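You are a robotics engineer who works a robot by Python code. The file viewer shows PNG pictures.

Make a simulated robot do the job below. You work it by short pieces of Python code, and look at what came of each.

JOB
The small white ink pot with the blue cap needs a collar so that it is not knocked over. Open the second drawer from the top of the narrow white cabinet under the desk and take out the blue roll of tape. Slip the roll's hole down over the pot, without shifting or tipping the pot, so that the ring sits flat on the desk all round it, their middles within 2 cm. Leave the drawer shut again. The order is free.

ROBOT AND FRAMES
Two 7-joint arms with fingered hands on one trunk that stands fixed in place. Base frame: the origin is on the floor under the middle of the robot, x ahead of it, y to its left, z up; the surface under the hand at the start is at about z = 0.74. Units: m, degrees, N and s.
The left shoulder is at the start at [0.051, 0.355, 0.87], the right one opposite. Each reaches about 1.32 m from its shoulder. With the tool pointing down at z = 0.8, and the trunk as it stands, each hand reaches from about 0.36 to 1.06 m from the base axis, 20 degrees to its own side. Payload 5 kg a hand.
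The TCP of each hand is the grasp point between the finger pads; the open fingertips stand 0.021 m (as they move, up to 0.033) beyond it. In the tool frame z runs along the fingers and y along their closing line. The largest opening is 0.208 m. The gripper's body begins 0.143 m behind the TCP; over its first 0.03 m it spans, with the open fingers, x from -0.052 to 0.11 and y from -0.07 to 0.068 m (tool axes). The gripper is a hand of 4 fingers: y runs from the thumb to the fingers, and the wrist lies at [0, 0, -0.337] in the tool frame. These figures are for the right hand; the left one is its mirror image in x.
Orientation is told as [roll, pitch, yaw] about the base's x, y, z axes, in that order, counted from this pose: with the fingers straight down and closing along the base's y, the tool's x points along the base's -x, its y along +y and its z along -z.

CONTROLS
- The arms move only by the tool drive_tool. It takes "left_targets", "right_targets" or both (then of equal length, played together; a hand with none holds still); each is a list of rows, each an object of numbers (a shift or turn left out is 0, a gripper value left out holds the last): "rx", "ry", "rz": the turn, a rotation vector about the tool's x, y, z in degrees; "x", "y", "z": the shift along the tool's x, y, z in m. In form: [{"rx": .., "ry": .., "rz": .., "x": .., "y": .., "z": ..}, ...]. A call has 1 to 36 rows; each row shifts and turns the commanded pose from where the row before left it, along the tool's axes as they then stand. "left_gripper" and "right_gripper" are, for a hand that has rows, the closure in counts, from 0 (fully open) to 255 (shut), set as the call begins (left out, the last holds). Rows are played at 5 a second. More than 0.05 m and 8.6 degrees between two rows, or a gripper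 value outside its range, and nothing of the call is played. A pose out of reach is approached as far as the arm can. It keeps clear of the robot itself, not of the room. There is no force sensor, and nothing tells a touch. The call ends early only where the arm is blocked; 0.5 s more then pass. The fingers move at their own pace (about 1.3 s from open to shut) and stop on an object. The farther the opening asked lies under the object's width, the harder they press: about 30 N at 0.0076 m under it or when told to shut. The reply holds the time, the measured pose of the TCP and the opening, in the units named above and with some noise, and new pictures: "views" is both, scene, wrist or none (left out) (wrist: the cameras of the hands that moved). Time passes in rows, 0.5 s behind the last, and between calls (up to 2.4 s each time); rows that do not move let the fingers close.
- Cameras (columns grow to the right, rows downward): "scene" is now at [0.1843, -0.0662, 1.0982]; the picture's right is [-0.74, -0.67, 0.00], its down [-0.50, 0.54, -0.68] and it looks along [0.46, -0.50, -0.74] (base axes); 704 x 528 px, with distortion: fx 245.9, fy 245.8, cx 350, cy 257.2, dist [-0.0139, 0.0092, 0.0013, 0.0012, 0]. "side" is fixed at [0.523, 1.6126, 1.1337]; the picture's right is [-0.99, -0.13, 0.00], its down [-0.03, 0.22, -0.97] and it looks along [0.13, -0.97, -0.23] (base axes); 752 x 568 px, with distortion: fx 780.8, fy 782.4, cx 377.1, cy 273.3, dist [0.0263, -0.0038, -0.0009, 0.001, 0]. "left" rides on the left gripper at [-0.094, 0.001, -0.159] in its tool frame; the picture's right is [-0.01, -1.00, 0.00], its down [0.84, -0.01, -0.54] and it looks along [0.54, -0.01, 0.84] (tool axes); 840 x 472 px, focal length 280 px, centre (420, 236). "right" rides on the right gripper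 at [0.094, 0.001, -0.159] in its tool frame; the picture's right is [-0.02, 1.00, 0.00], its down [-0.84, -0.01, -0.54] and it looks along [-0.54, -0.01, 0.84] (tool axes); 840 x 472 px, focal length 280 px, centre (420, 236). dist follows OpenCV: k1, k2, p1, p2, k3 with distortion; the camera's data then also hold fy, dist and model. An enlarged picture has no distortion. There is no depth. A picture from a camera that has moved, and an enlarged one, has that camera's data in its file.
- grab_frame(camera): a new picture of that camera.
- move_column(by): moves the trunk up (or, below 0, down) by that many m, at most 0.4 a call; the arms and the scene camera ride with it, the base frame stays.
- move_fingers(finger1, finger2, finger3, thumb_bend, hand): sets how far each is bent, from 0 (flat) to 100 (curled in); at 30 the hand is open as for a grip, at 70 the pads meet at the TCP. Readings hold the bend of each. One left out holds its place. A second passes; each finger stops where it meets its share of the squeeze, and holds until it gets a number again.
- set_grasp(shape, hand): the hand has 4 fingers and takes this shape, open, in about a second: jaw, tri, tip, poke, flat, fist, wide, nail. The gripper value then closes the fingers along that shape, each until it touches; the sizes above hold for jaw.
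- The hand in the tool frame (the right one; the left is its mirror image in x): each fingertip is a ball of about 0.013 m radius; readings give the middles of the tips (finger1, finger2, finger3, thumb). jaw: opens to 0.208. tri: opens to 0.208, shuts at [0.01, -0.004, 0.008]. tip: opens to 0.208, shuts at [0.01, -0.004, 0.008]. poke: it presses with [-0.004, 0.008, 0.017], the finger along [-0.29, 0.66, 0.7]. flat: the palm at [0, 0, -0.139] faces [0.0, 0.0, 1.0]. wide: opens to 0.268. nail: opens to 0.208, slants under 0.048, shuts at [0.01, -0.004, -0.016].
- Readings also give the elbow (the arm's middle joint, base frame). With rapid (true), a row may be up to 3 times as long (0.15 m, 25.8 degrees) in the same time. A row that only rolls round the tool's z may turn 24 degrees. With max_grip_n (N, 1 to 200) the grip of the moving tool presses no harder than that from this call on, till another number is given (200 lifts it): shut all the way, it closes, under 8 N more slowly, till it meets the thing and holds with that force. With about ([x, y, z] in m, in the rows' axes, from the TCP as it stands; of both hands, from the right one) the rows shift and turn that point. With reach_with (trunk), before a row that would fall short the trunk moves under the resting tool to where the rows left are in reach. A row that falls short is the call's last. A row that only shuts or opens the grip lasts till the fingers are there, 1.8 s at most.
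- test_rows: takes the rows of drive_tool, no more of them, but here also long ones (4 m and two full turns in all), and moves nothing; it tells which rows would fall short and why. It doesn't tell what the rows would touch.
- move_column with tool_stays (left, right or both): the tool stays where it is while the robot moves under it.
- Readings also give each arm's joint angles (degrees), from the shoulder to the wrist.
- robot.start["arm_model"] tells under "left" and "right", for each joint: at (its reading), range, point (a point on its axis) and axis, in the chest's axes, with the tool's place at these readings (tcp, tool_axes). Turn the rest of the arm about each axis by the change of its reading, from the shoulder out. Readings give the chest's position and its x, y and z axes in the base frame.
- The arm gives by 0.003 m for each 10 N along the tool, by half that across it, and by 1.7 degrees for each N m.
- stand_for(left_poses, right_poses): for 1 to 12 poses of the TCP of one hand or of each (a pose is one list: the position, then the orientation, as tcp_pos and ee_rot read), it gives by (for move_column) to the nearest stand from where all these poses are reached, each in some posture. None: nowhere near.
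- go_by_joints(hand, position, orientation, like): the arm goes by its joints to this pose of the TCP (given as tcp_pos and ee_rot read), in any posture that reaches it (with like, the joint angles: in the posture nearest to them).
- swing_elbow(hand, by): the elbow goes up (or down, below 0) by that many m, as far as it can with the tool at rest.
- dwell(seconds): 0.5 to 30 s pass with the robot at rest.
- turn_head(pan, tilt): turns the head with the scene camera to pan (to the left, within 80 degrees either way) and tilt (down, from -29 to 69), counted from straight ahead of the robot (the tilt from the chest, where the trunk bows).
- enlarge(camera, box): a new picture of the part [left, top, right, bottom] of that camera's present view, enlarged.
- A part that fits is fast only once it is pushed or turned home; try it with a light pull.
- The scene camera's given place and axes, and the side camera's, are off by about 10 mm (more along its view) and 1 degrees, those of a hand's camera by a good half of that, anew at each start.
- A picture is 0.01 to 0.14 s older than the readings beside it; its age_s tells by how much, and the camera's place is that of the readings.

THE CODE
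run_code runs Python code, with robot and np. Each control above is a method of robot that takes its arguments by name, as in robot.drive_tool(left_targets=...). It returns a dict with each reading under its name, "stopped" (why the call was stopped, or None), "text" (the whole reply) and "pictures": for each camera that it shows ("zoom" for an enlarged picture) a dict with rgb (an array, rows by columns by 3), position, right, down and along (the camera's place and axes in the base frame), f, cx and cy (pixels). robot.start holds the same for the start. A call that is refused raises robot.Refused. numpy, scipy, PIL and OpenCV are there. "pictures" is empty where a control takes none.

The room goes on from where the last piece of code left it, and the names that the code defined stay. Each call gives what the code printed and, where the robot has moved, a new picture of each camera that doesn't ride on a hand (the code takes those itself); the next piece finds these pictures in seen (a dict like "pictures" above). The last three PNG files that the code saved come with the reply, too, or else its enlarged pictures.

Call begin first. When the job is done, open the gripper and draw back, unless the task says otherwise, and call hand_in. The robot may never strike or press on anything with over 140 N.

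Request:
begin()

```text
The code runs in /workdir/runs/start0.
time: 0.0
left_tcp_pos: [0.7377, 0.4322, 0.9721]
left_ee_rot: [0.1, 0.0, 5.6]
left_opening: 0.2079
left_shape: jaw
left_bend: [30.0, 30.0, 30.0, 30.0]
left_fingertips: [[-0.0288, 0.117, 0.0078], [0.029, 0.1167, 0.0086], [0.0285, -0.1164, 0.0087], [-0.029, -0.118, 0.0071]]
left_joint angles: [131.4, 41.6, -93.0, 75.8, -68.7, 115.2, -46.1]
left_elbow: [0.3841, 0.6659, 1.0952]
right_tcp_pos: [0.6979, -0.2003, 1.063]
right_ee_rot: [0.0, 0.0, 5.5]
right_opening: 0.2081
right_shape: jaw
right_bend: [30.0, 30.0, 30.0, 30.0]
right_fingertips: [[0.0289, 0.1154, 0.0095], [-0.0294, 0.1158, 0.0092], [-0.0287, -0.1159, 0.0094], [0.0291, -0.1172, 0.0079]]
right_joint angles: [137.3, 22.4, -91.7, 68.8, -58.2, 115.2, 137.6]
right_elbow: [0.424, -0.5141, 1.1825]
trunk travel left (down, up): [-0.25, 0.371]
chest position: [0.0309, 0.0011, 0.8732]
chest axes: [[0.9926, 0.0, -0.1214], [0.0, 1.0, 0.0], [0.1214, 0.0, 0.9926]]
head pan, tilt: [-47.6, 47.4]
at 0 s; pictures: scene, side
```

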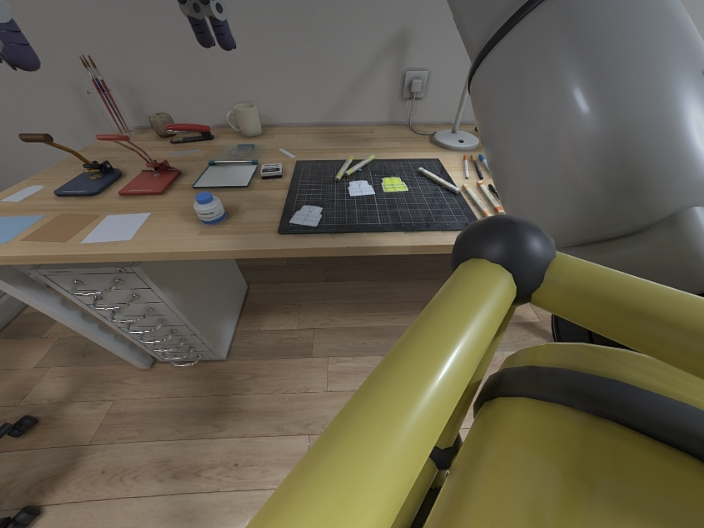

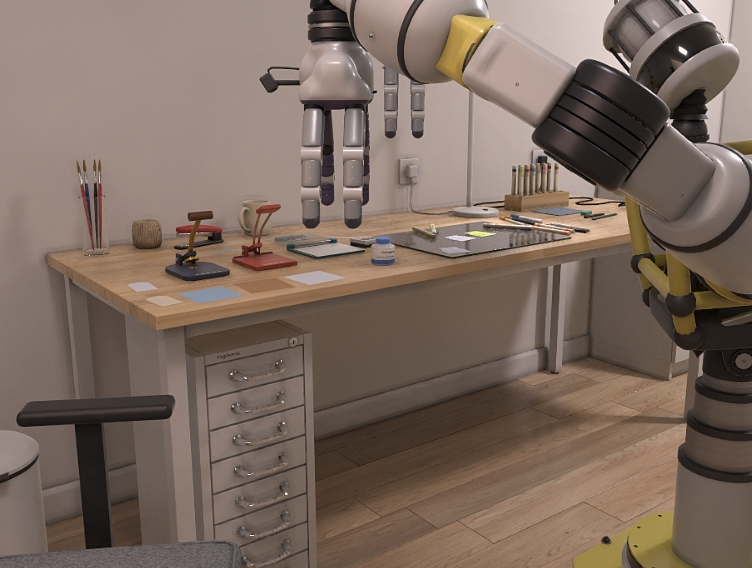

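```python
import json, numpy as np
from PIL import Image
print(robot.start.keys())
print(json.dumps(robot.start['arm_model'], default=lambda o:o.tolist()))
for k,v in robot.start['pictures'].items():
    print(k,{a:b for a,b in v.items() if a!='rgb'})
r=robot.turn_head(pan=-5,tilt=45)
print(r['text'])
for c in ['left','right']:
    p=robot.grab_frame(camera=c)
    Image.fromarray(p['pictures'][c]['rgb']).save(c+'.png')
```

```text
dict_keys(['stopped', 'text', 'time', 'left_tcp_pos', 'left_ee_rot', 'left_opening', 'left_shape', 'left_bend', 'left_fingertips', 'left_joint angles', 'left_elbow', 'right_tcp_pos', 'right_ee_rot', 'right_opening', 'right_shape', 'right_bend', 'right_fingertips', 'right_joint angles', 'right_elbow', 'trunk travel left (down, up)', 'chest position', 'chest axes', 'head pan, tilt', 'pictures', 'arm_model'])
{"left": {"at": [131.37, 41.64, -92.97, 75.84, -68.74, 115.16, -46.12], "range": [[-66.0, 170.0], [-23.0, 147.0], [-147.0, 147.0], [2.0, 144.0], [-164.0, 164.0], [-115.0, 115.0], [-172.0, 172.0]], "point": [[0.02, 0.2686, 0.0], [0.02, 0.3553, 0.0], [0.1058, 0.4569, 0.0755], [0.3257, 0.6661, 0.2665], [0.4394, 0.6124, 0.3572], [0.6483, 0.4329, 0.5198], [0.655, 0.4329, 0.4652]], "axis": [[0.0, -1.0, 0.0], [-0.6608, 0.0, 0.7505], [-0.5609, -0.6644, -0.4939], [0.6341, 0.0387, -0.7722], [-0.6533, 0.5611, -0.5083], [0.6154, 0.7846, 0.0752], [-0.1214, 0.0001, 0.9926]], "slides": [false, false, false, false, false, false, false], "tcp": [0.6893, 0.4329, 0.1852], "tool_axes": [[-0.9879, -0.097, -0.1208], [-0.0963, 0.9953, -0.0119], [0.1214, -0.0001, -0.9926]]}, "right": {"at": [137.3, 22.44, -91.72, 68.77, -58.23, 115.16, 137.56], "range": [[-66.0, 170.0], [-23.0, 147.0], [-147.0, 147.0], [2.0, 144.0], [-164.0, 164.0], [-115.0, 115.0], [-172.0, 172.0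]], "point": [[0.02, -0.2686, 0.0], [0.02, -0.3553, 0.0], [0.1159, -0.4137, 0.1038], [0.3499, -0.5155, 0.3558], [0.4414, -0.4323, 0.4494], [0.5977, -0.2011, 0.6056], [0.6044, -0.2011, 0.551]], "axis": [[0.0, -1.0, 0.0], [0.7349, 0.0, -0.6781], [0.6268, -0.3817, 0.6793], [-0.7269, 0.0277, 0.6862], [0.4886, 0.723, 0.4884], [-0.793, 0.6015, -0.097], [0.1216, 0.0003, -0.9926]], "slides": [false, false, false, false, false, false, false], "tcp": [0.6387, -0.201, 0.271], "tool_axes": [[-0.9881, -0.0952, -0.1211], [-0.0945, 0.9955, -0.0113], [0.1216, 0.0003, -0.9926]]}}
scene {'position': array([ 0.1843, -0.0662,  1.0982]), 'right': array([-0.7388, -0.6739,  0.    ]), 'down': array([-0.496 ,  0.5438, -0.677 ]), 'along': array([ 0.4562, -0.5002, -0.736 ]), 'f': 245.9, 'cx': 350.0, 'cy': 257.2, 'fy': 245.8, 'dist': array([-0.0139,  0.0092,  0.0013,  0.0012,  0.    ]), 'model': 'radial', 'age_s': 0.105}
right {'position': array([ 0.6038, -0.2103,  1.223 ]), 'right': array([-8.280e-02,  9.965e-01,  4.000e-04]), 'down': array([0.8404, 0.0696, 0.5374]), 'along': array([ 0.5355,  0.0448, -0.8433]), 'f': 280.1, 'cx': 420.0, 'cy': 236.0, 'age_s': 0.115}
left {'position': array([0.831 , 0.4434, 1.1325]), 'right': array([ 0.1109, -0.9939,  0.    ]), 'down': array([-0.8382, -0.0935,  0.5372]), 'along': array([-0.5339, -0.0596, -0.8435]), 'f': 280.1, 'cx': 420.0, 'cy': 236.0, 'age_s': 0.111}
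side {'position': array([0.523 , 1.6126, 1.1337]), 'right': array([-0.9915, -0.1298,  0.    ]), 'down': array([-0.0292,  0.2233, -0.9743]), 'along': array([ 0.1265, -0.9661, -0.2252]), 'f': 780.8, 'cx': 377.1, 'cy': 273.3, 'fy': 782.4, 'dist': array([ 0.0263, -0.0038, -0.0009,  0.001 ,  0.    ]), 'model': 'radial', 'age_s': 0.093}
time: 1.5
left_tcp_pos: [0.7378, 0.4322, 0.9721]
left_ee_rot: [0.1, 0.0, 5.6]
left_opening: 0.2079
left_shape: jaw
left_bend: [30.0, 30.0, 30.0, 30.0]
left_fingertips: [[-0.0288, 0.117, 0.0078], [0.029, 0.1167, 0.0086], [0.0285, -0.1164, 0.0087], [-0.029, -0.118, 0.0071]]
left_joint angles: [131.4, 41.6, -93.0, 75.8, -68.7, 115.2, -46.1]
left_elbow: [0.3841, 0.6659, 1.0952]
right_tcp_pos: [0.698, -0.2003, 1.0629]
right_ee_rot: [0.0, 0.0, 5.5]
right_opening: 0.2081
right_shape: jaw
right_bend: [30.0, 30.0, 30.0, 30.0]
right_fingertips: [[0.0289, 0.1154, 0.0095], [-0.0294, 0.1158, 0.0092], [-0.0287, -0.1159, 0.0094], [0.0291, -0.1172, 0.0079]]
right_joint angles: [137.3, 22.4, -91.7, 68.8, -58.2, 115.2, 137.6]
right_elbow: [0.4211, -0.514, 1.1822]
trunk travel left (down, up): [-0.25, 0.371]
chest position: [0.031, 0.0011, 0.8732]
chest axes: [[0.9926, 0.0, -0.1214], [0.0, 1.0, 0.0], [0.1214, 0.0, 0.9926]]
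head pan, tilt: [-5.1, 45.0]
at 2 s; pictures: scene, side, left.png, right.png
```

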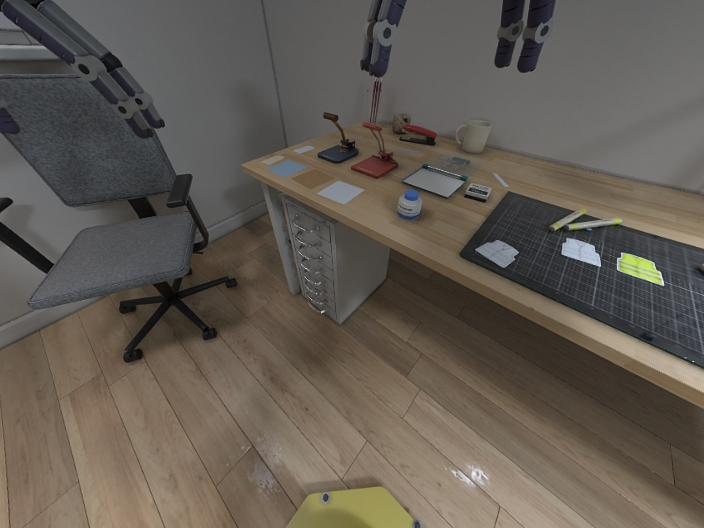

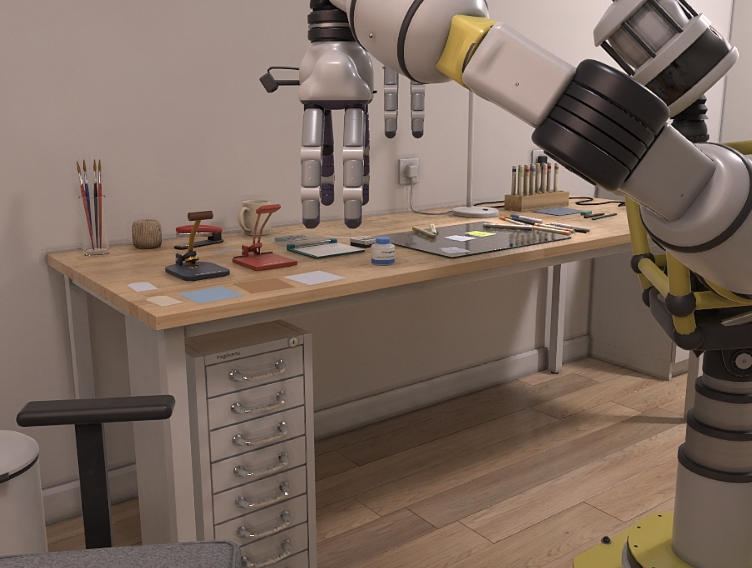

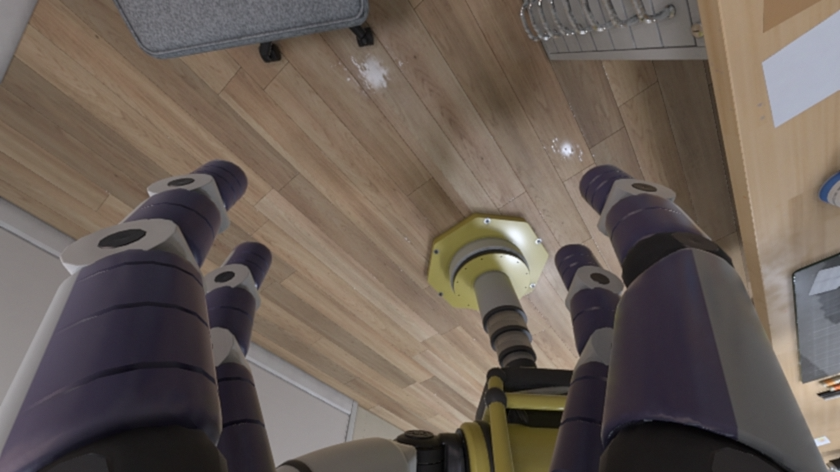

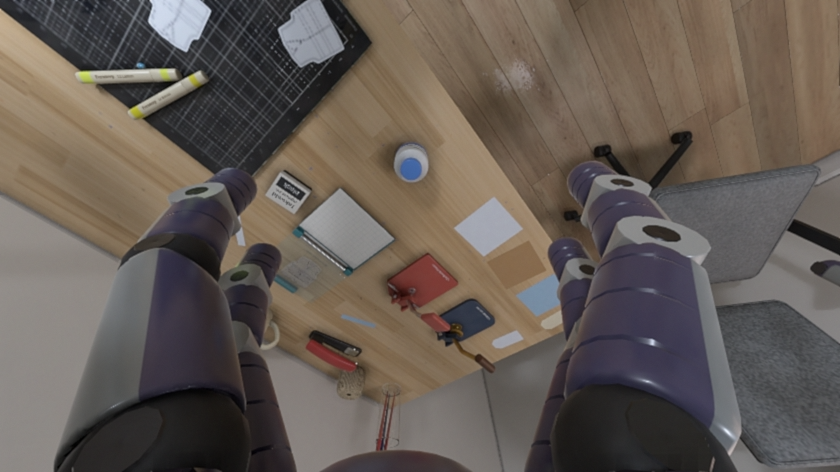

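```python
import cv2
from scipy.spatial.transform import Rotation as Rot
np.set_printoptions(precision=4,suppress=True)
def Kd(p):
    K=np.array([[p['f'],0,p['cx']],[0,p.get('fy',p['f']),p['cy']],[0,0,1.]])
    d=np.array(p.get('dist',np.zeros(5)),float)
    return K,d
def camR(p): return np.array([p['right'],p['down'],p['along']]).T
def ray(p,uv):
    K,d=Kd(p)
    n=cv2.undistortPoints(np.array([[uv]],float),K,d)[0,0]
    v=camR(p)@np.array([n[0],n[1],1]); return np.array(p['position']),v/np.linalg.norm(v)
def proj(p,X):
    K,d=Kd(p); X=np.atleast_2d(np.array(X,float))
    Xc=(X-np.array(p['position']))@camR(p)
    uv,_=cv2.projectPoints(Xc,np.zeros(3),np.zeros(3),K,d); return uv[:,0].squeeze()
def onz(p,uv,z):
    o,v=ray(p,uv); return o+v*(z-o[2])/v[2]
def onplane(p,uv,P,n):
    o,v=ray(p,uv); return o+v*((np.array(P)-o)@n)/(v@n)
def tri(*obs):
    A=np.zeros((3,3));b=np.zeros(3);rs=[]
    for p,uv in obs:
        o,v=ray(p,uv);M=np.eye(3)-np.outer(v,v);A+=M;b+=M@o;rs.append((o,M))
    X=np.linalg.solve(A,b)
    return X,[round(float(np.linalg.norm(M@(X-o))),4) for o,M in rs]
def grab(c,name=None):
    p=robot.grab_frame(camera=c)['pictures'][c]
    if name: Image.fromarray(p['rgb']).save(name+'.png')
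    return p
def zoom(c,box,name=None):
    p=robot.enlarge(camera=c,box=box)['pictures']['zoom']
    if name: Image.fromarray(p['rgb']).save(name+'.png')
    return p
S0=grab('scene');D0=grab('side');R0=grab('right');L0=grab('left')
z1=zoom('side',[170,310,350,490],'z1')
z2=zoom('scene',[250,170,410,330],'z2')
z3=zoom('side',[340,215,430,285],'z3')
for z in (z1,z2,z3): print(z['rgb'].shape,{a:b for a,b in z.items() if a!='rgb'})
print(tri((S0,(411,194)),(D0,(382,239)),(R0,(411,168))))
print('corner',tri((S0,(241,165)),(D0,(156,317))))
```

```text
(567, 752, 3) {'position': array([0.523 , 1.6126, 1.1337]), 'right': array([-0.9915, -0.1298,  0.    ]), 'down': array([-0.0292,  0.2233, -0.9743]), 'along': array([ 0.1265, -0.9661, -0.2252]), 'f': 2468.5, 'cx': 745.7, 'cy': -115.8, 'age_s': 0.096}
(525, 704, 3) {'position': array([ 0.2156, -0.0082,  1.1019]), 'right': array([-0.0887, -0.9961,  0.    ]), 'down': array([-0.7048,  0.0628, -0.7066]), 'along': array([ 0.7038, -0.0627, -0.7076]), 'f': 802.7, 'cx': 418.1, 'cy': 286.5, 'age_s': 0.109}
(567, 752, 3) {'position': array([0.523 , 1.6126, 1.1337]), 'right': array([-0.9915, -0.1298,  0.    ]), 'down': array([-0.0292,  0.2233, -0.9743]), 'along': array([ 0.1265, -0.9661, -0.2252]), 'f': 6335.3, 'cx': 311.9, 'cy': 472.1, 'age_s': 0.096}
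(array([ 0.7498, -0.211 ,  0.7865]), [0.0086, 0.0064, 0.0038])
corner (array([1.0985, 0.3028, 0.7261]), [0.0088, 0.0088])
at 2 s; pictures: z1.png, z2.png, z3.png
```

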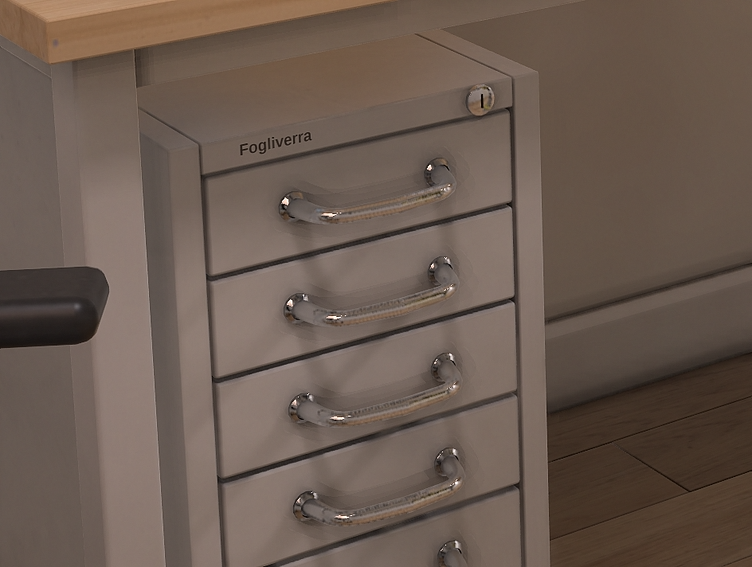

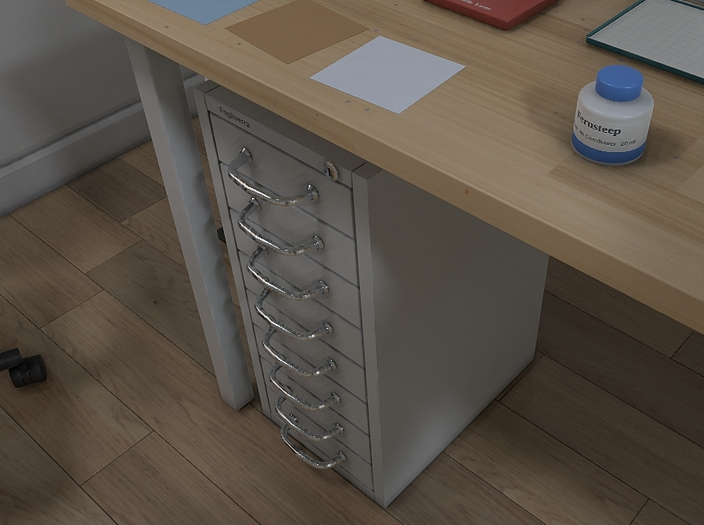

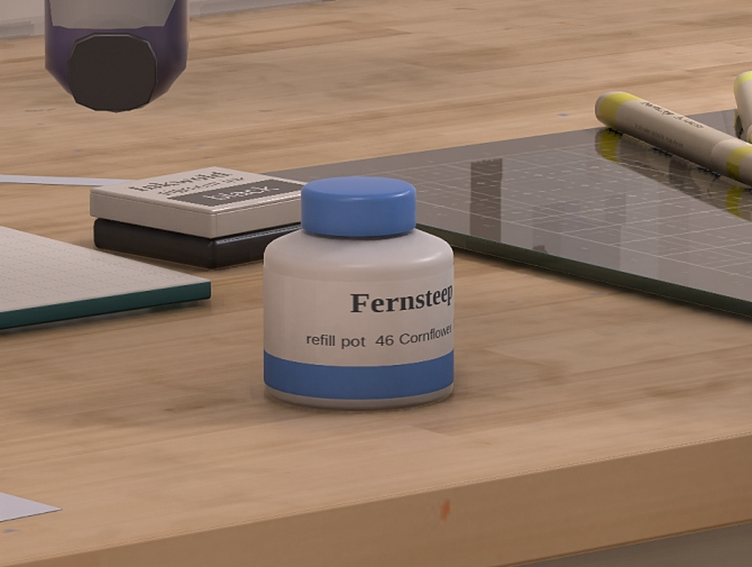

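```python
pts={'h1L':((291,206),(245,153)),'h1R':((438,171),(312,192)),'h2L':((297,307),(254,203)),'h2R':((443,270),(318,242)),'lock':((481,99),(331,170)),'h3R':((445,366),(322,287)),'h4R':((449,461),(327,328)),
'topR':((538,70),(368,179)),'topL':((198,147),(204,93))}
for k,(a,b) in pts.items(): print(k,tri((z1,a),(z2,b)))
print('cap',tri((z3,(358,188)),(z2,(620,77)),(R0,(411,168))))
print('cap',tri((z3,(358,188)),(R0,(411,168))))
print('cap',tri((z2,(620,77)),(R0,(411,168))))
print('floor corner',onz(z2,(386,507),0), onz(z2,(533,360),0))
for uv in [(241,165),(400,246),(703,397)]: print(onz(S0,uv,0.74))
for uv in [(156,317),(400,275),(628,235)]: print(onz(D0,uv,0.74))
for uv in [(545,225),(400,22)]: print(onz(R0,uv,0.74))
print('paper',[tri((z2,a),(R0,b)) for a,b in [((310,77),(524,229)),((397,114),(494,196)),((465,67),(454,228)),((379,36),(484,257))]])
print('chair',[onz(S0,uv,0.47) for uv in [(194,213),(188,272),(28,304),(80,230)]], tri((S0,(181,177)),(D0,(20,410))),tri((S0,(175,206)),(D0,(170,405))))
```

```text
h1L (array([1.0154, 0.1246, 0.5517]), [0.0095, 0.0095])
h1R (array([0.9355, 0.0456, 0.5516]), [0.01, 0.01])
h2L (array([1.0133, 0.1242, 0.4795]), [0.0108, 0.0108])
h2R (array([0.9335, 0.0452, 0.4791]), [0.0103, 0.0103])
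lock (array([0.9107, 0.0214, 0.5974]), [0.009, 0.009])
h3R (array([0.9325, 0.0464, 0.4073]), [0.0117, 0.0117])
h4R (array([0.9308, 0.0459, 0.3348]), [0.0125, 0.0125])
topR (array([ 0.8784, -0.0166,  0.6078]), [0.0091, 0.0091])
topL (array([1.062 , 0.1671, 0.6054]), [0.0089, 0.0089])
cap (array([ 0.7485, -0.2115,  0.7889]), [0.0058, 0.0081, 0.0041])
cap (array([ 0.7494, -0.2122,  0.7951]), [0.0012, 0.0012])
cap (array([ 0.757 , -0.2132,  0.775 ]), [0.0011, 0.0011])
floor corner [ 0.8434 -0.0151  0.    ] [ 1.1096 -0.2929  0.    ]
[1.0447 0.2858 0.74  ]
[ 0.6003 -0.1519  0.74  ]
[ 0.2777 -0.4777  0.74  ]
[1.0937 0.3215 0.74  ]
[ 0.6916 -0.0664  0.74  ]
[ 0.1033 -0.6432  0.74  ]
[0.8641 0.0617 0.74  ]
[ 0.5651 -0.241   0.74  ]
paper [(array([0.8926, 0.0349, 0.7097]), [0.0021, 0.0021]), (array([ 0.8243, -0.0435,  0.7076]), [0.0002, 0.0002]), (array([ 0.9054, -0.1133,  0.7049]), [0.0019, 0.0019]), (array([ 0.9766, -0.0336,  0.7043]), [0.0027, 0.0027])]
chair [array([1.1847, 0.6052, 0.47  ]), array([0.8225, 0.4987, 0.47  ]), array([0.7326, 0.9347, 0.47  ]), array([1.1029, 1.0307, 0.47  ])] (array([1.1963, 0.583 , 0.6517]), [0.015, 0.015]) (array([0.9849, 0.5217, 0.6478]), [0.0132, 0.0132])
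at 2 s; pictures: none, as the robot has not moved
```

```python
RB=np.diag([-1.,1,-1])
def e2R(e): return Rot.from_euler('xyz',e,degrees=True).as_matrix()@RB
def R2e(R): return Rot.from_matrix(R@RB.T).as_euler('xyz',degrees=True)
ST={'r':r}
def upd(r):
    if 'left_tcp_pos' in r: ST['r']=r
    return r
def pose(h,r=None):
    r=r or ST['r']; return np.array(r[h+'_tcp_pos'],float),e2R(r[h+'_ee_rot'])
def mkrows(p0,R0,p1,R1,step=0.03,astep=6.):
    rv=Rot.from_matrix(R0.T@R1).as_rotvec()
    n=int(max(1,np.ceil(np.linalg.norm(p1-p0)/step),np.ceil(np.degrees(np.linalg.norm(rv))/astep)))
    rows=[];R=R0.copy();dR=Rot.from_rotvec(rv/n).as_matrix()
    for i in range(n):
        d=R.T@((p1-p0)/n);a=np.degrees(rv/n)
        rows.append(dict(x=float(d[0]),y=float(d[1]),z=float(d[2]),rx=float(a[0]),ry=float(a[1]),rz=float(a[2])));R=R@dR
    return rows
def show(h,r=None):
    r=r or ST['r']
    print(h,'t',r['time'],'pos',r[h+'_tcp_pos'],'rot',r[h+'_ee_rot'],'open',r[h+'_opening'],'q',r[h+'_joint angles'],'elbow',r[h+'_elbow'],'stopped',r['stopped'])
def move(h,p1=None,R1=None,step=0.03,astep=6.,grip=None,verbose=True,**kw):
    p0,R0=pose(h)
    p1=p0 if p1 is None else np.array(p1,float); R1=R0 if R1 is None else R1
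    rows=mkrows(p0,R0,p1,R1,step,astep)
    for i in range(0,len(rows),36):
        a={h+'_targets':rows[i:i+36]}
        if grip is not None: a[h+'_gripper']=grip
        r=upd(robot.drive_tool(**a,**kw))
        if r['stopped']: print('STOPPED',r['text']);break
    if verbose: show(h)
    return r
def test(h,wps):
    p0,R0=pose(h);rows=[]
    for p1,R1 in wps:
        p1=np.array(p1,float);rows+=mkrows(p0,R0,p1,R1,9,179);p0,R0=p1,R1
    return robot.test_rows(**{h+'_targets':rows})['text']
def axesR(z,y):
    z=np.array(z,float);z/=np.linalg.norm(z);y=np.array(y,float);y-=z*(y@z);y/=np.linalg.norm(y)
    return np.array([np.cross(y,z),y,z]).T
def P(p,R): return [float(x) for x in list(p)+list(R2e(R))]
th=np.radians(44.6);U=np.array([np.cos(th),np.sin(th),0]);N=np.array([-np.sin(th),np.cos(th),0]);Z=np.array([0,0,1.])
H=np.array([0.973,0.085,0.485])+0.03*N
for s in (1,-1):
    Rh=axesR(-N,s*Z)
    print(s,R2e(Rh),robot.stand_for(left_poses=[P(H+d*N,Rh) for d in (0,0.15,0.35)])['text'])
    print(test('left',[(H+0.25*N+0.3*Z,Rh),(H+0.25*N,Rh),(H,Rh),(H+0.35*N,Rh)]))
for h in ('left','right'):
  for yaw in (45,-45,135,-135):
    Rd=e2R([0,0,yaw])
    print(h,yaw,robot.stand_for(**{h+'_poses':[P(H+0.15*N-0.02*Z,Rd),P(H+0.15*N+0.4*Z,Rd)]})['text'],'|',robot.stand_for(**{h+'_poses':[P([0.75,-0.21,0.76],Rd),P([0.75,-0.21,0.88],Rd)]})['text'])
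```

```text
1 [  90.     0.  -135.4] by: 0.0
every row is in reach
left fingertips at the last pose, as now bent (base frame): [[0.691, 0.33, 0.603], [0.732, 0.37, 0.602], [0.732, 0.37, 0.368], [0.691, 0.329, 0.369]]
-1 [-90.    0.   44.6] by: 0.0
every row is in reach
left fingertips at the last pose, as now bent (base frame): [[0.732, 0.37, 0.368], [0.691, 0.329, 0.369], [0.691, 0.33, 0.603], [0.732, 0.37, 0.602]]
left 45 by: 0.0 | by: 0.2
left -45 by: 0.0 | by: 0.3
left 135 by: 0.0 | by: 0.3
left -135 by: 0.0 | by: 0.2
right 45 by: None | by: 0.0
right -45 by: None | by: 0.0
right 135 by: None | by: 0.0
right -135 by: None | by: 0.0
at 2 s; pictures: scene, side
```

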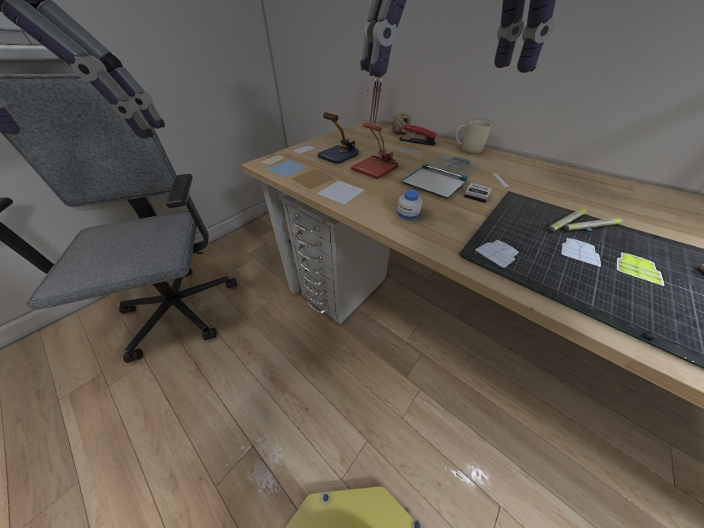

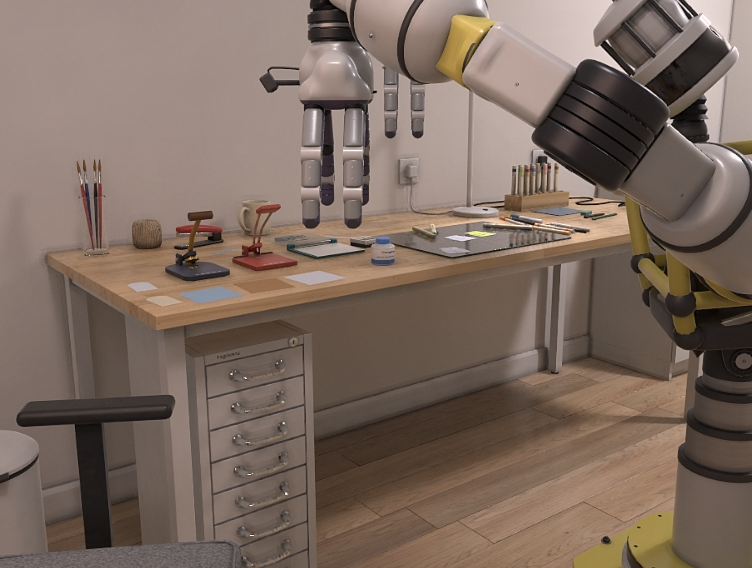

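```python
DS={'left':[],'right':[]}
def rec(h,name=None):
    r=robot.grab_frame(camera=h);p=r['pictures'][h]
    if name: Image.fromarray(p['rgb']).save(name+'.png')
    DS[h].append(dict(p=p,pose=pose(h),keys=list(r.keys())));return p
rec('right')
print(DS['right'][0]['keys'])
W=[([0.72,-0.22,0.94],[0,0,5]),([0.70,-0.26,0.94],[0,0,45]),([0.72,-0.30,0.94],[0,0,-40]),([0.66,-0.30,0.93],[15,-10,-10]),([0.70,-0.14,0.94],[-12,8,10])]
print(test('right',[(p,e2R(e)) for p,e in W]))
for i,(p,e) in enumerate(W):
    move('right',p,e2R(e)); upd(robot.dwell(seconds=0.5)); rec('right','r%d'%i)
```

```text
['stopped', 'text', 'taken', 'pictures']
every row is in reach
right fingertips at the last pose, as now bent (base frame): [[0.648, -0.036, 0.912], [0.704, -0.027, 0.904], [0.75, -0.249, 0.952], [0.694, -0.26, 0.961]]
right t 3.0 pos [0.7204, -0.2197, 0.9401] rot [0.2, 0.2, 5.0] open 0.2081 q [138.4, 27.4, -106.4, 80.6, -54.6, 100.2, 136.0] elbow [0.4057, -0.5597, 1.1722] stopped None
right t 5.3 pos [0.7014, -0.2598, 0.9404] rot [-0.3, -0.4, 45.4] open 0.2081 q [135.1, 33.2, -99.3, 85.4, -59.4, 104.0, 98.1] elbow [0.4036, -0.6031, 1.142] stopped None
right t 9.2 pos [0.7179, -0.2992, 0.9412] rot [0.1, 0.0, -40.4] open 0.2081 q [146.9, 31.4, -119.6, 82.9, -49.6, 96.1, 172.9] elbow [0.3577, -0.5933, 1.2029] stopped None
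right t 11.4 pos [0.6595, -0.299, 0.9303] rot [14.7, -9.7, -9.8] open 0.2081 q [148.3, 49.2, -111.6, 104.2, -55.6, 83.1, 150.5] elbow [0.2862, -0.72, 1.1429] stopped None
right t 13.8 pos [0.7004, -0.1399, 0.9394] rot [-12.1, 8.4, 10.1] open 0.2081 q [139.3, 10.9, -111.3, 70.3, -51.0, 109.1, 131.4] elbow [0.4317, -0.4183, 1.2025] stopped None
at 14 s; pictures: scene, side, r2.png, r3.png, r4.png
```

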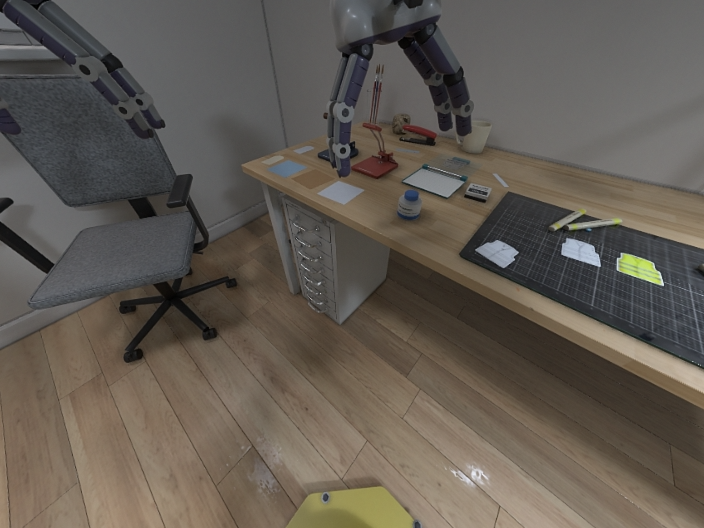

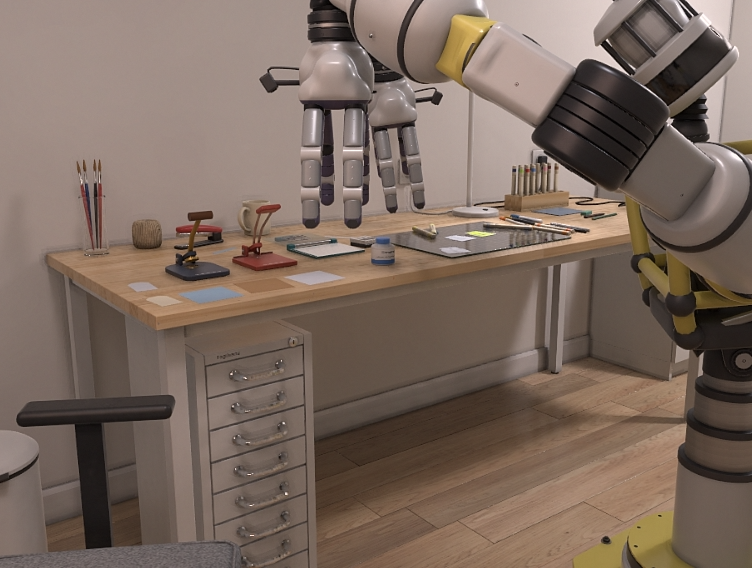

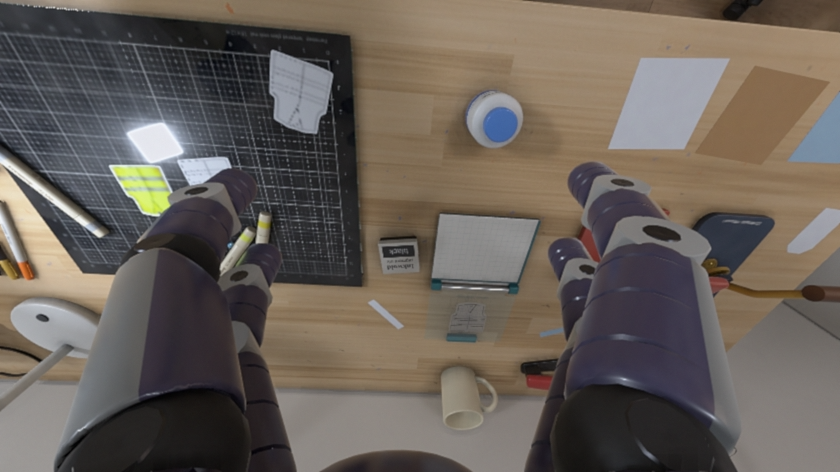

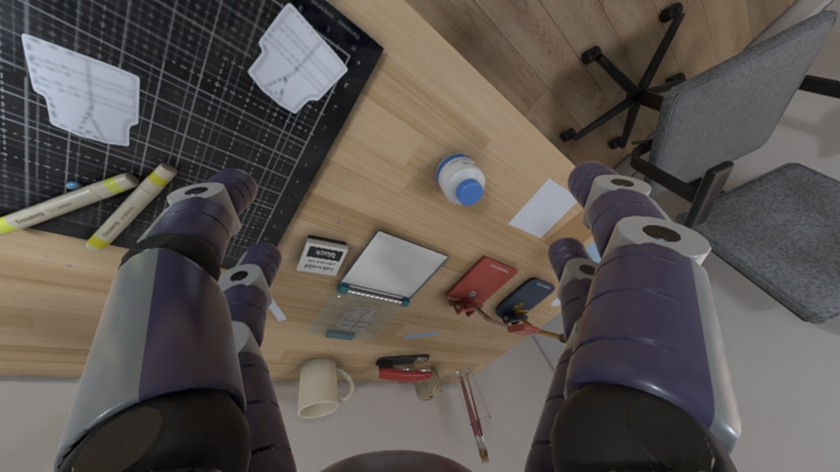

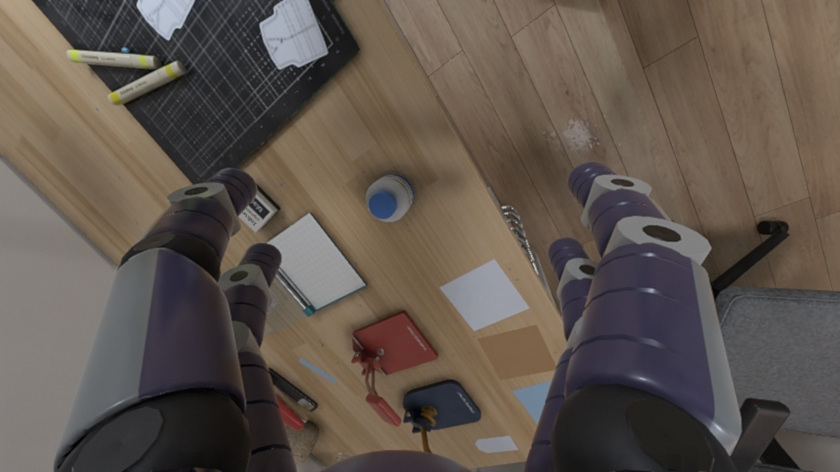

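```python
from scipy.optimize import least_squares
sift=cv2.SIFT_create(4000,contrastThreshold=0.015)
def handmask(h):
    m=np.full((472,840),255,np.uint8)
    cv2.fillPoly(m,[np.array([[45,472],[110,250],[165,180],[235,155],[265,180],[290,245],[300,472]]),np.array([[520,472],[540,240],[560,170],[600,150],[660,180],[720,240],[750,472]]),np.array([[300,472],[320,440],[480,440],[500,472]])],0)
    return m
def feats(p,mask=None):
    g=cv2.cvtColor(p['rgb'],cv2.COLOR_RGB2GRAY); k,d=sift.detectAndCompute(g,mask); return np.array([x.pt for x in k]),d
def corr(p,x):
    q=dict(p);R=camR(p);R2=R@Rot.from_rotvec(x[3:6]).as_matrix()
    q['position']=np.array(p['position'])+R@x[:3];q['right'],q['down'],q['along']=R2.T;return q
def rays(p,uv):
    K,d=Kd(p);n=cv2.undistortPoints(np.array(uv,float).reshape(-1,1,2),K,d)[:,0]
    v=np.c_[n,np.ones(len(n))]@camR(p).T;return v/np.linalg.norm(v,axis=1)[:,None]
def epi(pa,pb,ua,ub):
    va,vb=rays(pa,ua),rays(pb,ub);b=np.array(pb['position'])-np.array(pa['position']);b/=np.linalg.norm(b)
    na=np.cross(b,va);nb=np.cross(b,vb)
    return np.sum(na*vb,1)/np.sqrt(np.sum(na**2,1)+np.sum(nb**2,1))*280
def match(pa,fa,pb,fb,thr=8):
    m=cv2.BFMatcher().knnMatch(fa[1],fb[1],k=2)
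    g=[(a.queryIdx,a.trainIdx) for a,b in m if a.distance<0.75*b.distance]
    if not g: return np.zeros((0,2)),np.zeros((0,2))
    g=np.array(g);ua,ub=fa[0][g[:,0]],fb[0][g[:,1]]
    ok=np.abs(epi(pa,pb,ua,ub))<thr
    return ua[ok],ub[ok]
ps=[d['p'] for d in DS['right']];fs=[feats(p,handmask('right')) for p in ps]
MM=[]
for i in range(len(ps)):
    for j in range(i+1,len(ps)):
        ua,ub=match(ps[i],fs[i],ps[j],fs[j])
        if len(ua)>5: MM.append((i,j,ua,ub))
print([(i,j,len(a)) for i,j,a,b in MM])
def res(x):
    n=len(ps);q=[corr(corr(p,x[:6]),x[6+6*i:12+6*i]) for i,p in enumerate(ps)]
    e=np.concatenate([epi(q[i],q[j],a,b) for i,j,a,b in MM])/0.4
    e=np.sign(e)*np.sqrt(np.log1p(e**2))
    return np.r_[e,x[:3]/0.005,x[3:6]/0.01,(x[6:].reshape(-1,6)/np.array([.0004]*3+[.0012]*3)).ravel()]
s=least_squares(res,np.zeros(6+6*len(ps)),x_scale=0.001)
XR=s.x[:6];print(XR[:3],np.degrees(XR[3:]),np.sqrt(np.diag(np.linalg.inv(s.jac.T@s.jac)))[:6]); print(s.x[6:].reshape(-1,6))
QR=[corr(corr(p,XR),s.x[6+6*i:12+6*i]) for i,p in enumerate(ps)]
PT=[]
for i,j,a,b in MM:
    e=epi(QR[i],QR[j],a,b)
    for k in np.where(np.abs(e)<0.7)[0]: PT.append(tri((QR[i],a[k]),(QR[j],b[k]))[0])
PT=np.array(PT);print(len(PT),np.histogram(PT[:,2],bins=np.arange(0.71,0.77,0.002)))
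def capc(p,guess):
    uv=proj(p,guess);im=p['rgb'].astype(float)
    m=((im[...,2]-im[...,0])>45).astype(np.uint8)
    n,l,st,c=cv2.connectedComponentsWithStats(m)
    k=1+np.argmin(np.linalg.norm(c[1:]-uv,axis=1)+1000*(st[1:,4]<100));return c[k],st[k]
ob=[(q,capc(q,[0.75,-0.212,0.79])[0]) for q in QR];print([o[1] for o in ob]);print(tri(*ob))
```

```text
[(0, 1, 361), (0, 2, 68), (0, 3, 95), (0, 4, 281), (0, 5, 492), (1, 2, 83), (1, 3, 72), (1, 4, 431), (1, 5, 288), (2, 3, 32), (2, 4, 103), (2, 5, 34), (3, 4, 104), (3, 5, 92), (4, 5, 190)]
[ 0.0046 -0.0025 -0.0074] [-0.0076  0.2249  0.558 ] [0.0006 0.0009 0.0018 0.0013 0.0016 0.0021]
[[-0.0001  0.0001  0.0002 -0.0013 -0.0011  0.0017]
 [ 0.0001 -0.0004  0.0003 -0.0004  0.001   0.0008]
 [-0.0003  0.0001 -0.0005  0.0001 -0.0003 -0.0014]
 [-0.0001 -0.0002 -0.0004  0.0012 -0.0003  0.0004]
 [ 0.0001  0.0006 -0.0001 -0.0002 -0.0005  0.    ]
 [ 0.0004 -0.0002  0.0005  0.0008  0.0012 -0.0013]]
2432 (array([   2,    3,    0,    1,    3,    1,    0,    2,    1,    3,    2,
          4,    3,   20,   35,   61,   74,  375, 1174,  129,   50,   34,
         26,   28,   39,   20,   14,    6,    1,    4]), array([0.71 , 0.712, 0.714, 0.716, 0.718, 0.72 , 0.722, 0.724, 0.726,
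       0.728, 0.73 , 0.732, 0.734, 0.736, 0.738, 0.74 , 0.742, 0.744,
       0.746, 0.748, 0.75 , 0.752, 0.754, 0.756, 0.758, 0.76 , 0.762,
       0.764, 0.766, 0.768, 0.77 ]))
[array([410.5391, 168.5698]), array([425.295 , 186.4239]), array([421.772 , 217.3968]), array([499.6996, 124.1706]), array([468.8485, 191.4337]), array([382.0434, 205.155 ])]
(array([ 0.7472, -0.2062,  0.7956]), [0.0002, 0.0001, 0.0003, 0.0008, 0.0005, 0.001])
at 14 s; pictures: none, as the robot has not moved
```

```python
def sub(p,uv,w=4):
    g=cv2.cvtColor(p['rgb'],cv2.COLOR_RGB2GRAY)
    return cv2.cornerSubPix(g,np.array([[uv]],np.float32),(w,w),(-1,-1),(3,40,0.01))[0,0]
LM={}
for nm,uv in dict(pa=(640,58),pb=(729,59),pc=(684,150),pd=(608,149),mat=(351,35)).items():
    X=onz(QR[3],uv,0.744);ob=[]
    for i,q in enumerate(QR):
        u=proj(q,X)
        if 5<u[0]<835 and 5<u[1]<467 and handmask('right')[int(u[1]),int(u[0])]: ob.append((q,sub(q,u)))
    LM[nm]=tri(*ob)[0];print(nm,tri(*ob))
print([onz(QR[3],uv,0.744) for uv in [(530,2),(838,30)]],[onz(QR[4],uv,0.744) for uv in [(406,2),(570,160)]])
POT=np.array([0.7472,-0.2062,0.744])
move('right',[0.60,-0.45,1.0],e2R([0,0,5]))
Rh=axesR(-N,-Z)
# view pose: tool tilted 35 deg below horizontal
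Rv=axesR(-N*np.cos(np.radians(40))-Z*np.sin(np.radians(40)),-Z)
print(R2e(Rv),test('left',[([0.72,0.36,0.85],Rv),(H+0.25*N+0.15*Z,Rv),(H+0.2*N,Rh)]))
```

```text
pa (array([ 0.8088, -0.0461,  0.7411]), [0.0003, 0.0004, 0.0005, 0.0003, 0.0006, 0.0003])
pb (array([0.8758, 0.0288, 0.7399]), [0.0003, 0.0006, 0.0006, 0.0001])
pc (array([ 0.95  , -0.0376,  0.7409]), [0.0001, 0.0003, 0.0003, 0.0006, 0.0004, 0.0003])
pd (array([ 0.884 , -0.1126,  0.7403]), [0.0005, 0.0, 0.0007, 0.0008, 0.0003, 0.0003])
mat (array([ 0.5849, -0.2713,  0.7461]), [0.0001, 0.0003, 0.0004, 0.0003, 0.0002, 0.0003])
[array([ 0.6855, -0.1152,  0.744 ]), array([0.9207, 0.1186, 0.744 ])] [array([ 0.5546, -0.2422,  0.744 ]), array([ 0.7825, -0.0171,  0.744 ])]
right t 17.1 pos [0.6006, -0.4522, 0.999] rot [0.4, -0.1, 5.2] open 0.2081 q [155.1, 49.6, -115.8, 93.1, -52.7, 108.5, 126.2] elbow [0.2502, -0.7217, 1.1677] stopped None
[-50.    0.   44.6] every row is in reach
left fingertips at the last pose, as now bent (base frame): [[0.837, 0.262, 0.368], [0.796, 0.222, 0.368], [0.796, 0.222, 0.602], [0.837, 0.263, 0.602]]
at 17 s; pictures: scene, side
```

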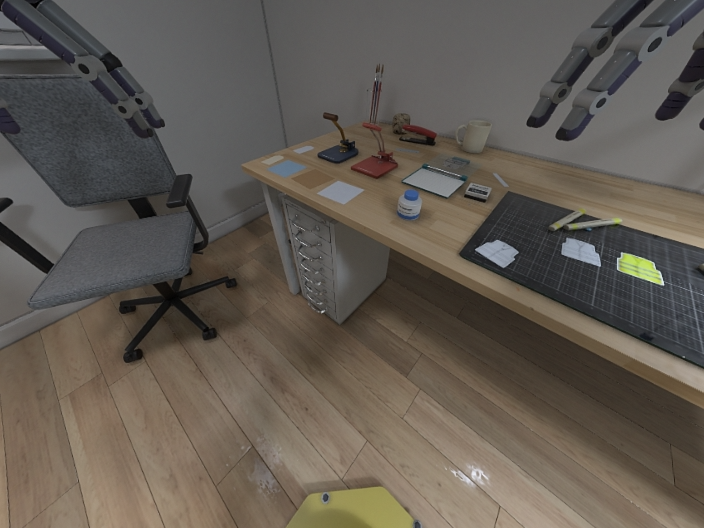

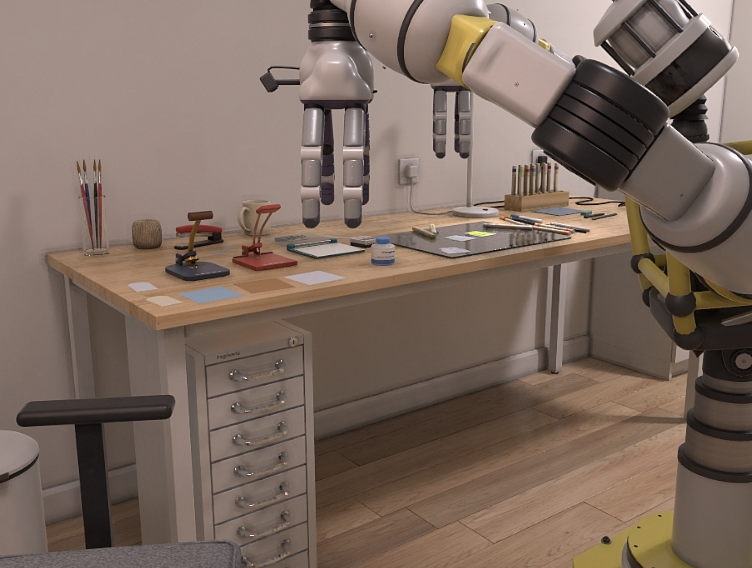

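```python
POT[2]=0.74
r=upd(robot.turn_head(pan=-50,tilt=5));Image.fromarray(r['pictures']['scene']['rgb']).save('a.png');SA=r['pictures']['scene']
r=upd(robot.turn_head(pan=45,tilt=40));Image.fromarray(r['pictures']['scene']['rgb']).save('b.png');SB=r['pictures']['scene']
r=upd(robot.turn_head(pan=5,tilt=45))
th=np.radians(44.8);U=np.array([np.cos(th),np.sin(th),0]);N=np.array([-np.sin(th),np.cos(th),0])
def unz(p): p=np.array(p);return np.array([p@U,p@N,p[2]])
def W3(u,n,z): return u*U+n*N+z*Z
print('H',unz(H),'pot',unz(POT),'edge',unz(onz(QR[3],(530,2),0.74)),unz(onz(QR[4],(406,2),0.74)))
rec('left')
move('left',[0.74,0.25,0.95],axesR(-N*np.cos(np.radians(55))-Z*np.sin(np.radians(55)),N))
rec('left','l1')
```

```text
H [ 0.7504 -0.5953  0.485 ] pot [ 0.3849 -0.6728  0.74  ] edge [ 0.4064 -0.5642  0.74  ] [ 0.2237 -0.5622  0.74  ]
left t 24.5 pos [0.739, 0.2486, 0.9513] rot [-34.8, -0.2, 45.1] open 0.208 q [134.7, 52.0, -96.2, 104.6, -67.4, 72.4, 10.6] elbow [0.3228, 0.7331, 1.0748] stopped None
at 25 s; pictures: scene, side, a.png, b.png, l1.png
```

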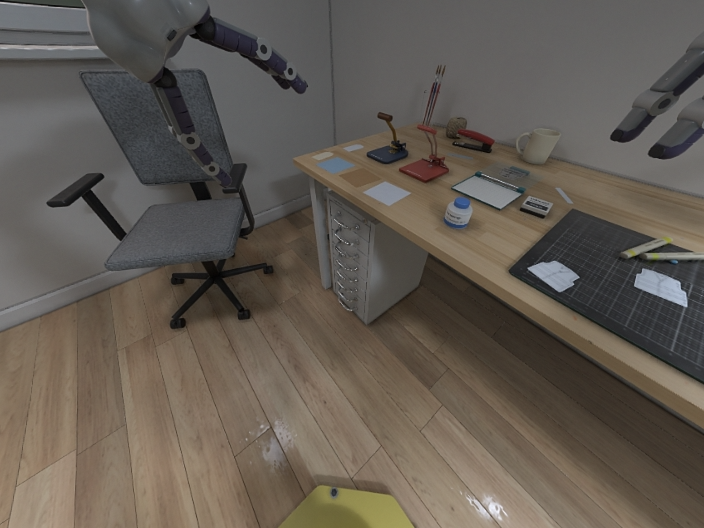

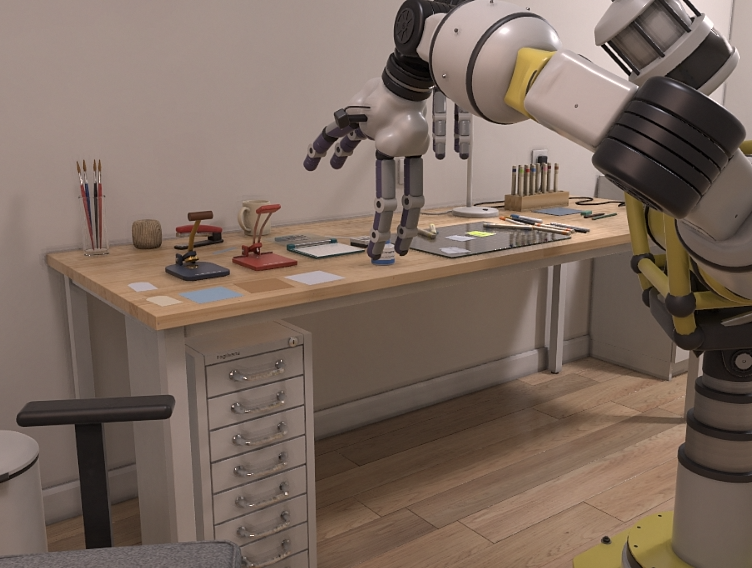

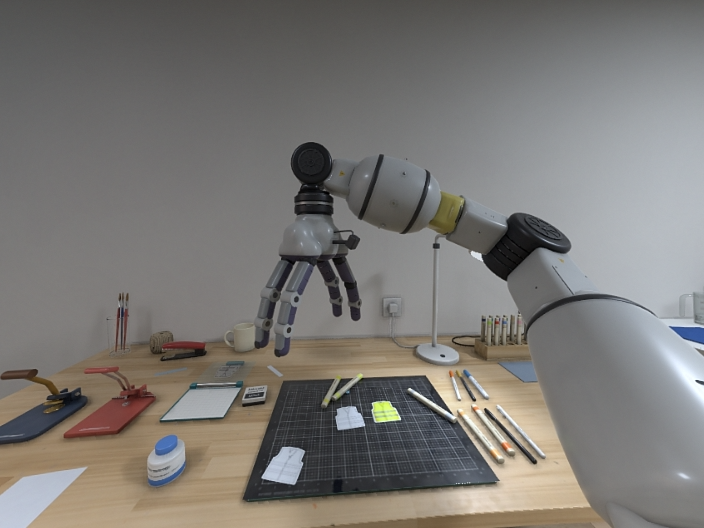

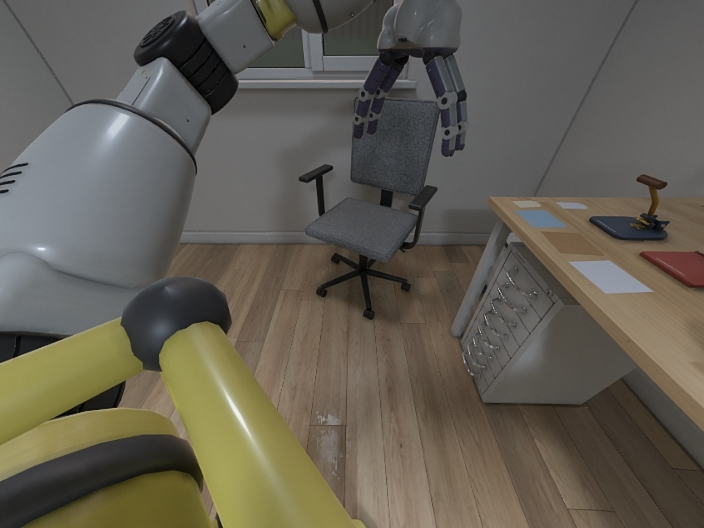

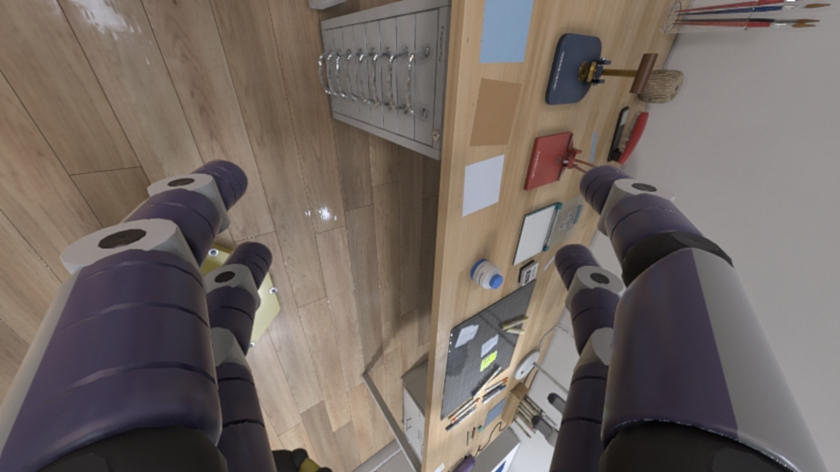

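```python
lb=onz(SA,(437,352),0.755);print('lamp base',lb,unz(lb),'pole top',onplane(SA,(437,240),lb,N))
o,v=ray(QR[3],(155,142));X=onz(QR[3],(155,142),0.746);v2=v*np.array([1,1,-1])
for t in (0.3,0.4,0.5,0.6): print(X+v2*t, proj(SA,X+v2*t))
W=[([0.80,0.12,0.95],[-15,0,45]),([0.76,0.08,0.95],[-20,0,0]),([0.70,0.10,0.93],[-25,0,80]),([0.72,0.28,0.80],[-55,0,45]),(W3(0.74,-0.38,0.62),[-70,0,45]),(W3(0.75,-0.42,0.50),[-90,0,44.8])]
print(test('left',[(p,e2R(e)) for p,e in W]))
```

```text
lamp base [ 0.5014 -0.9424  0.755 ] [-0.3083 -1.0221  0.755 ] pole top [ 0.5105 -0.9334  1.1604]
[ 0.4074 -0.7181  0.965 ] [443.3492 316.5048]
[ 0.3773 -0.7795  1.038 ] [463.4583 286.7596]
[ 0.3472 -0.8409  1.1109] [482.264  258.9053]
[ 0.3172 -0.9023  1.1839] [499.8896 232.7892]
every row is in reach
left fingertips at the last pose, as now bent (base frame): [[0.855, 0.243, 0.382], [0.814, 0.202, 0.382], [0.814, 0.203, 0.616], [0.855, 0.244, 0.616]]
at 25 s; pictures: scene, side
```

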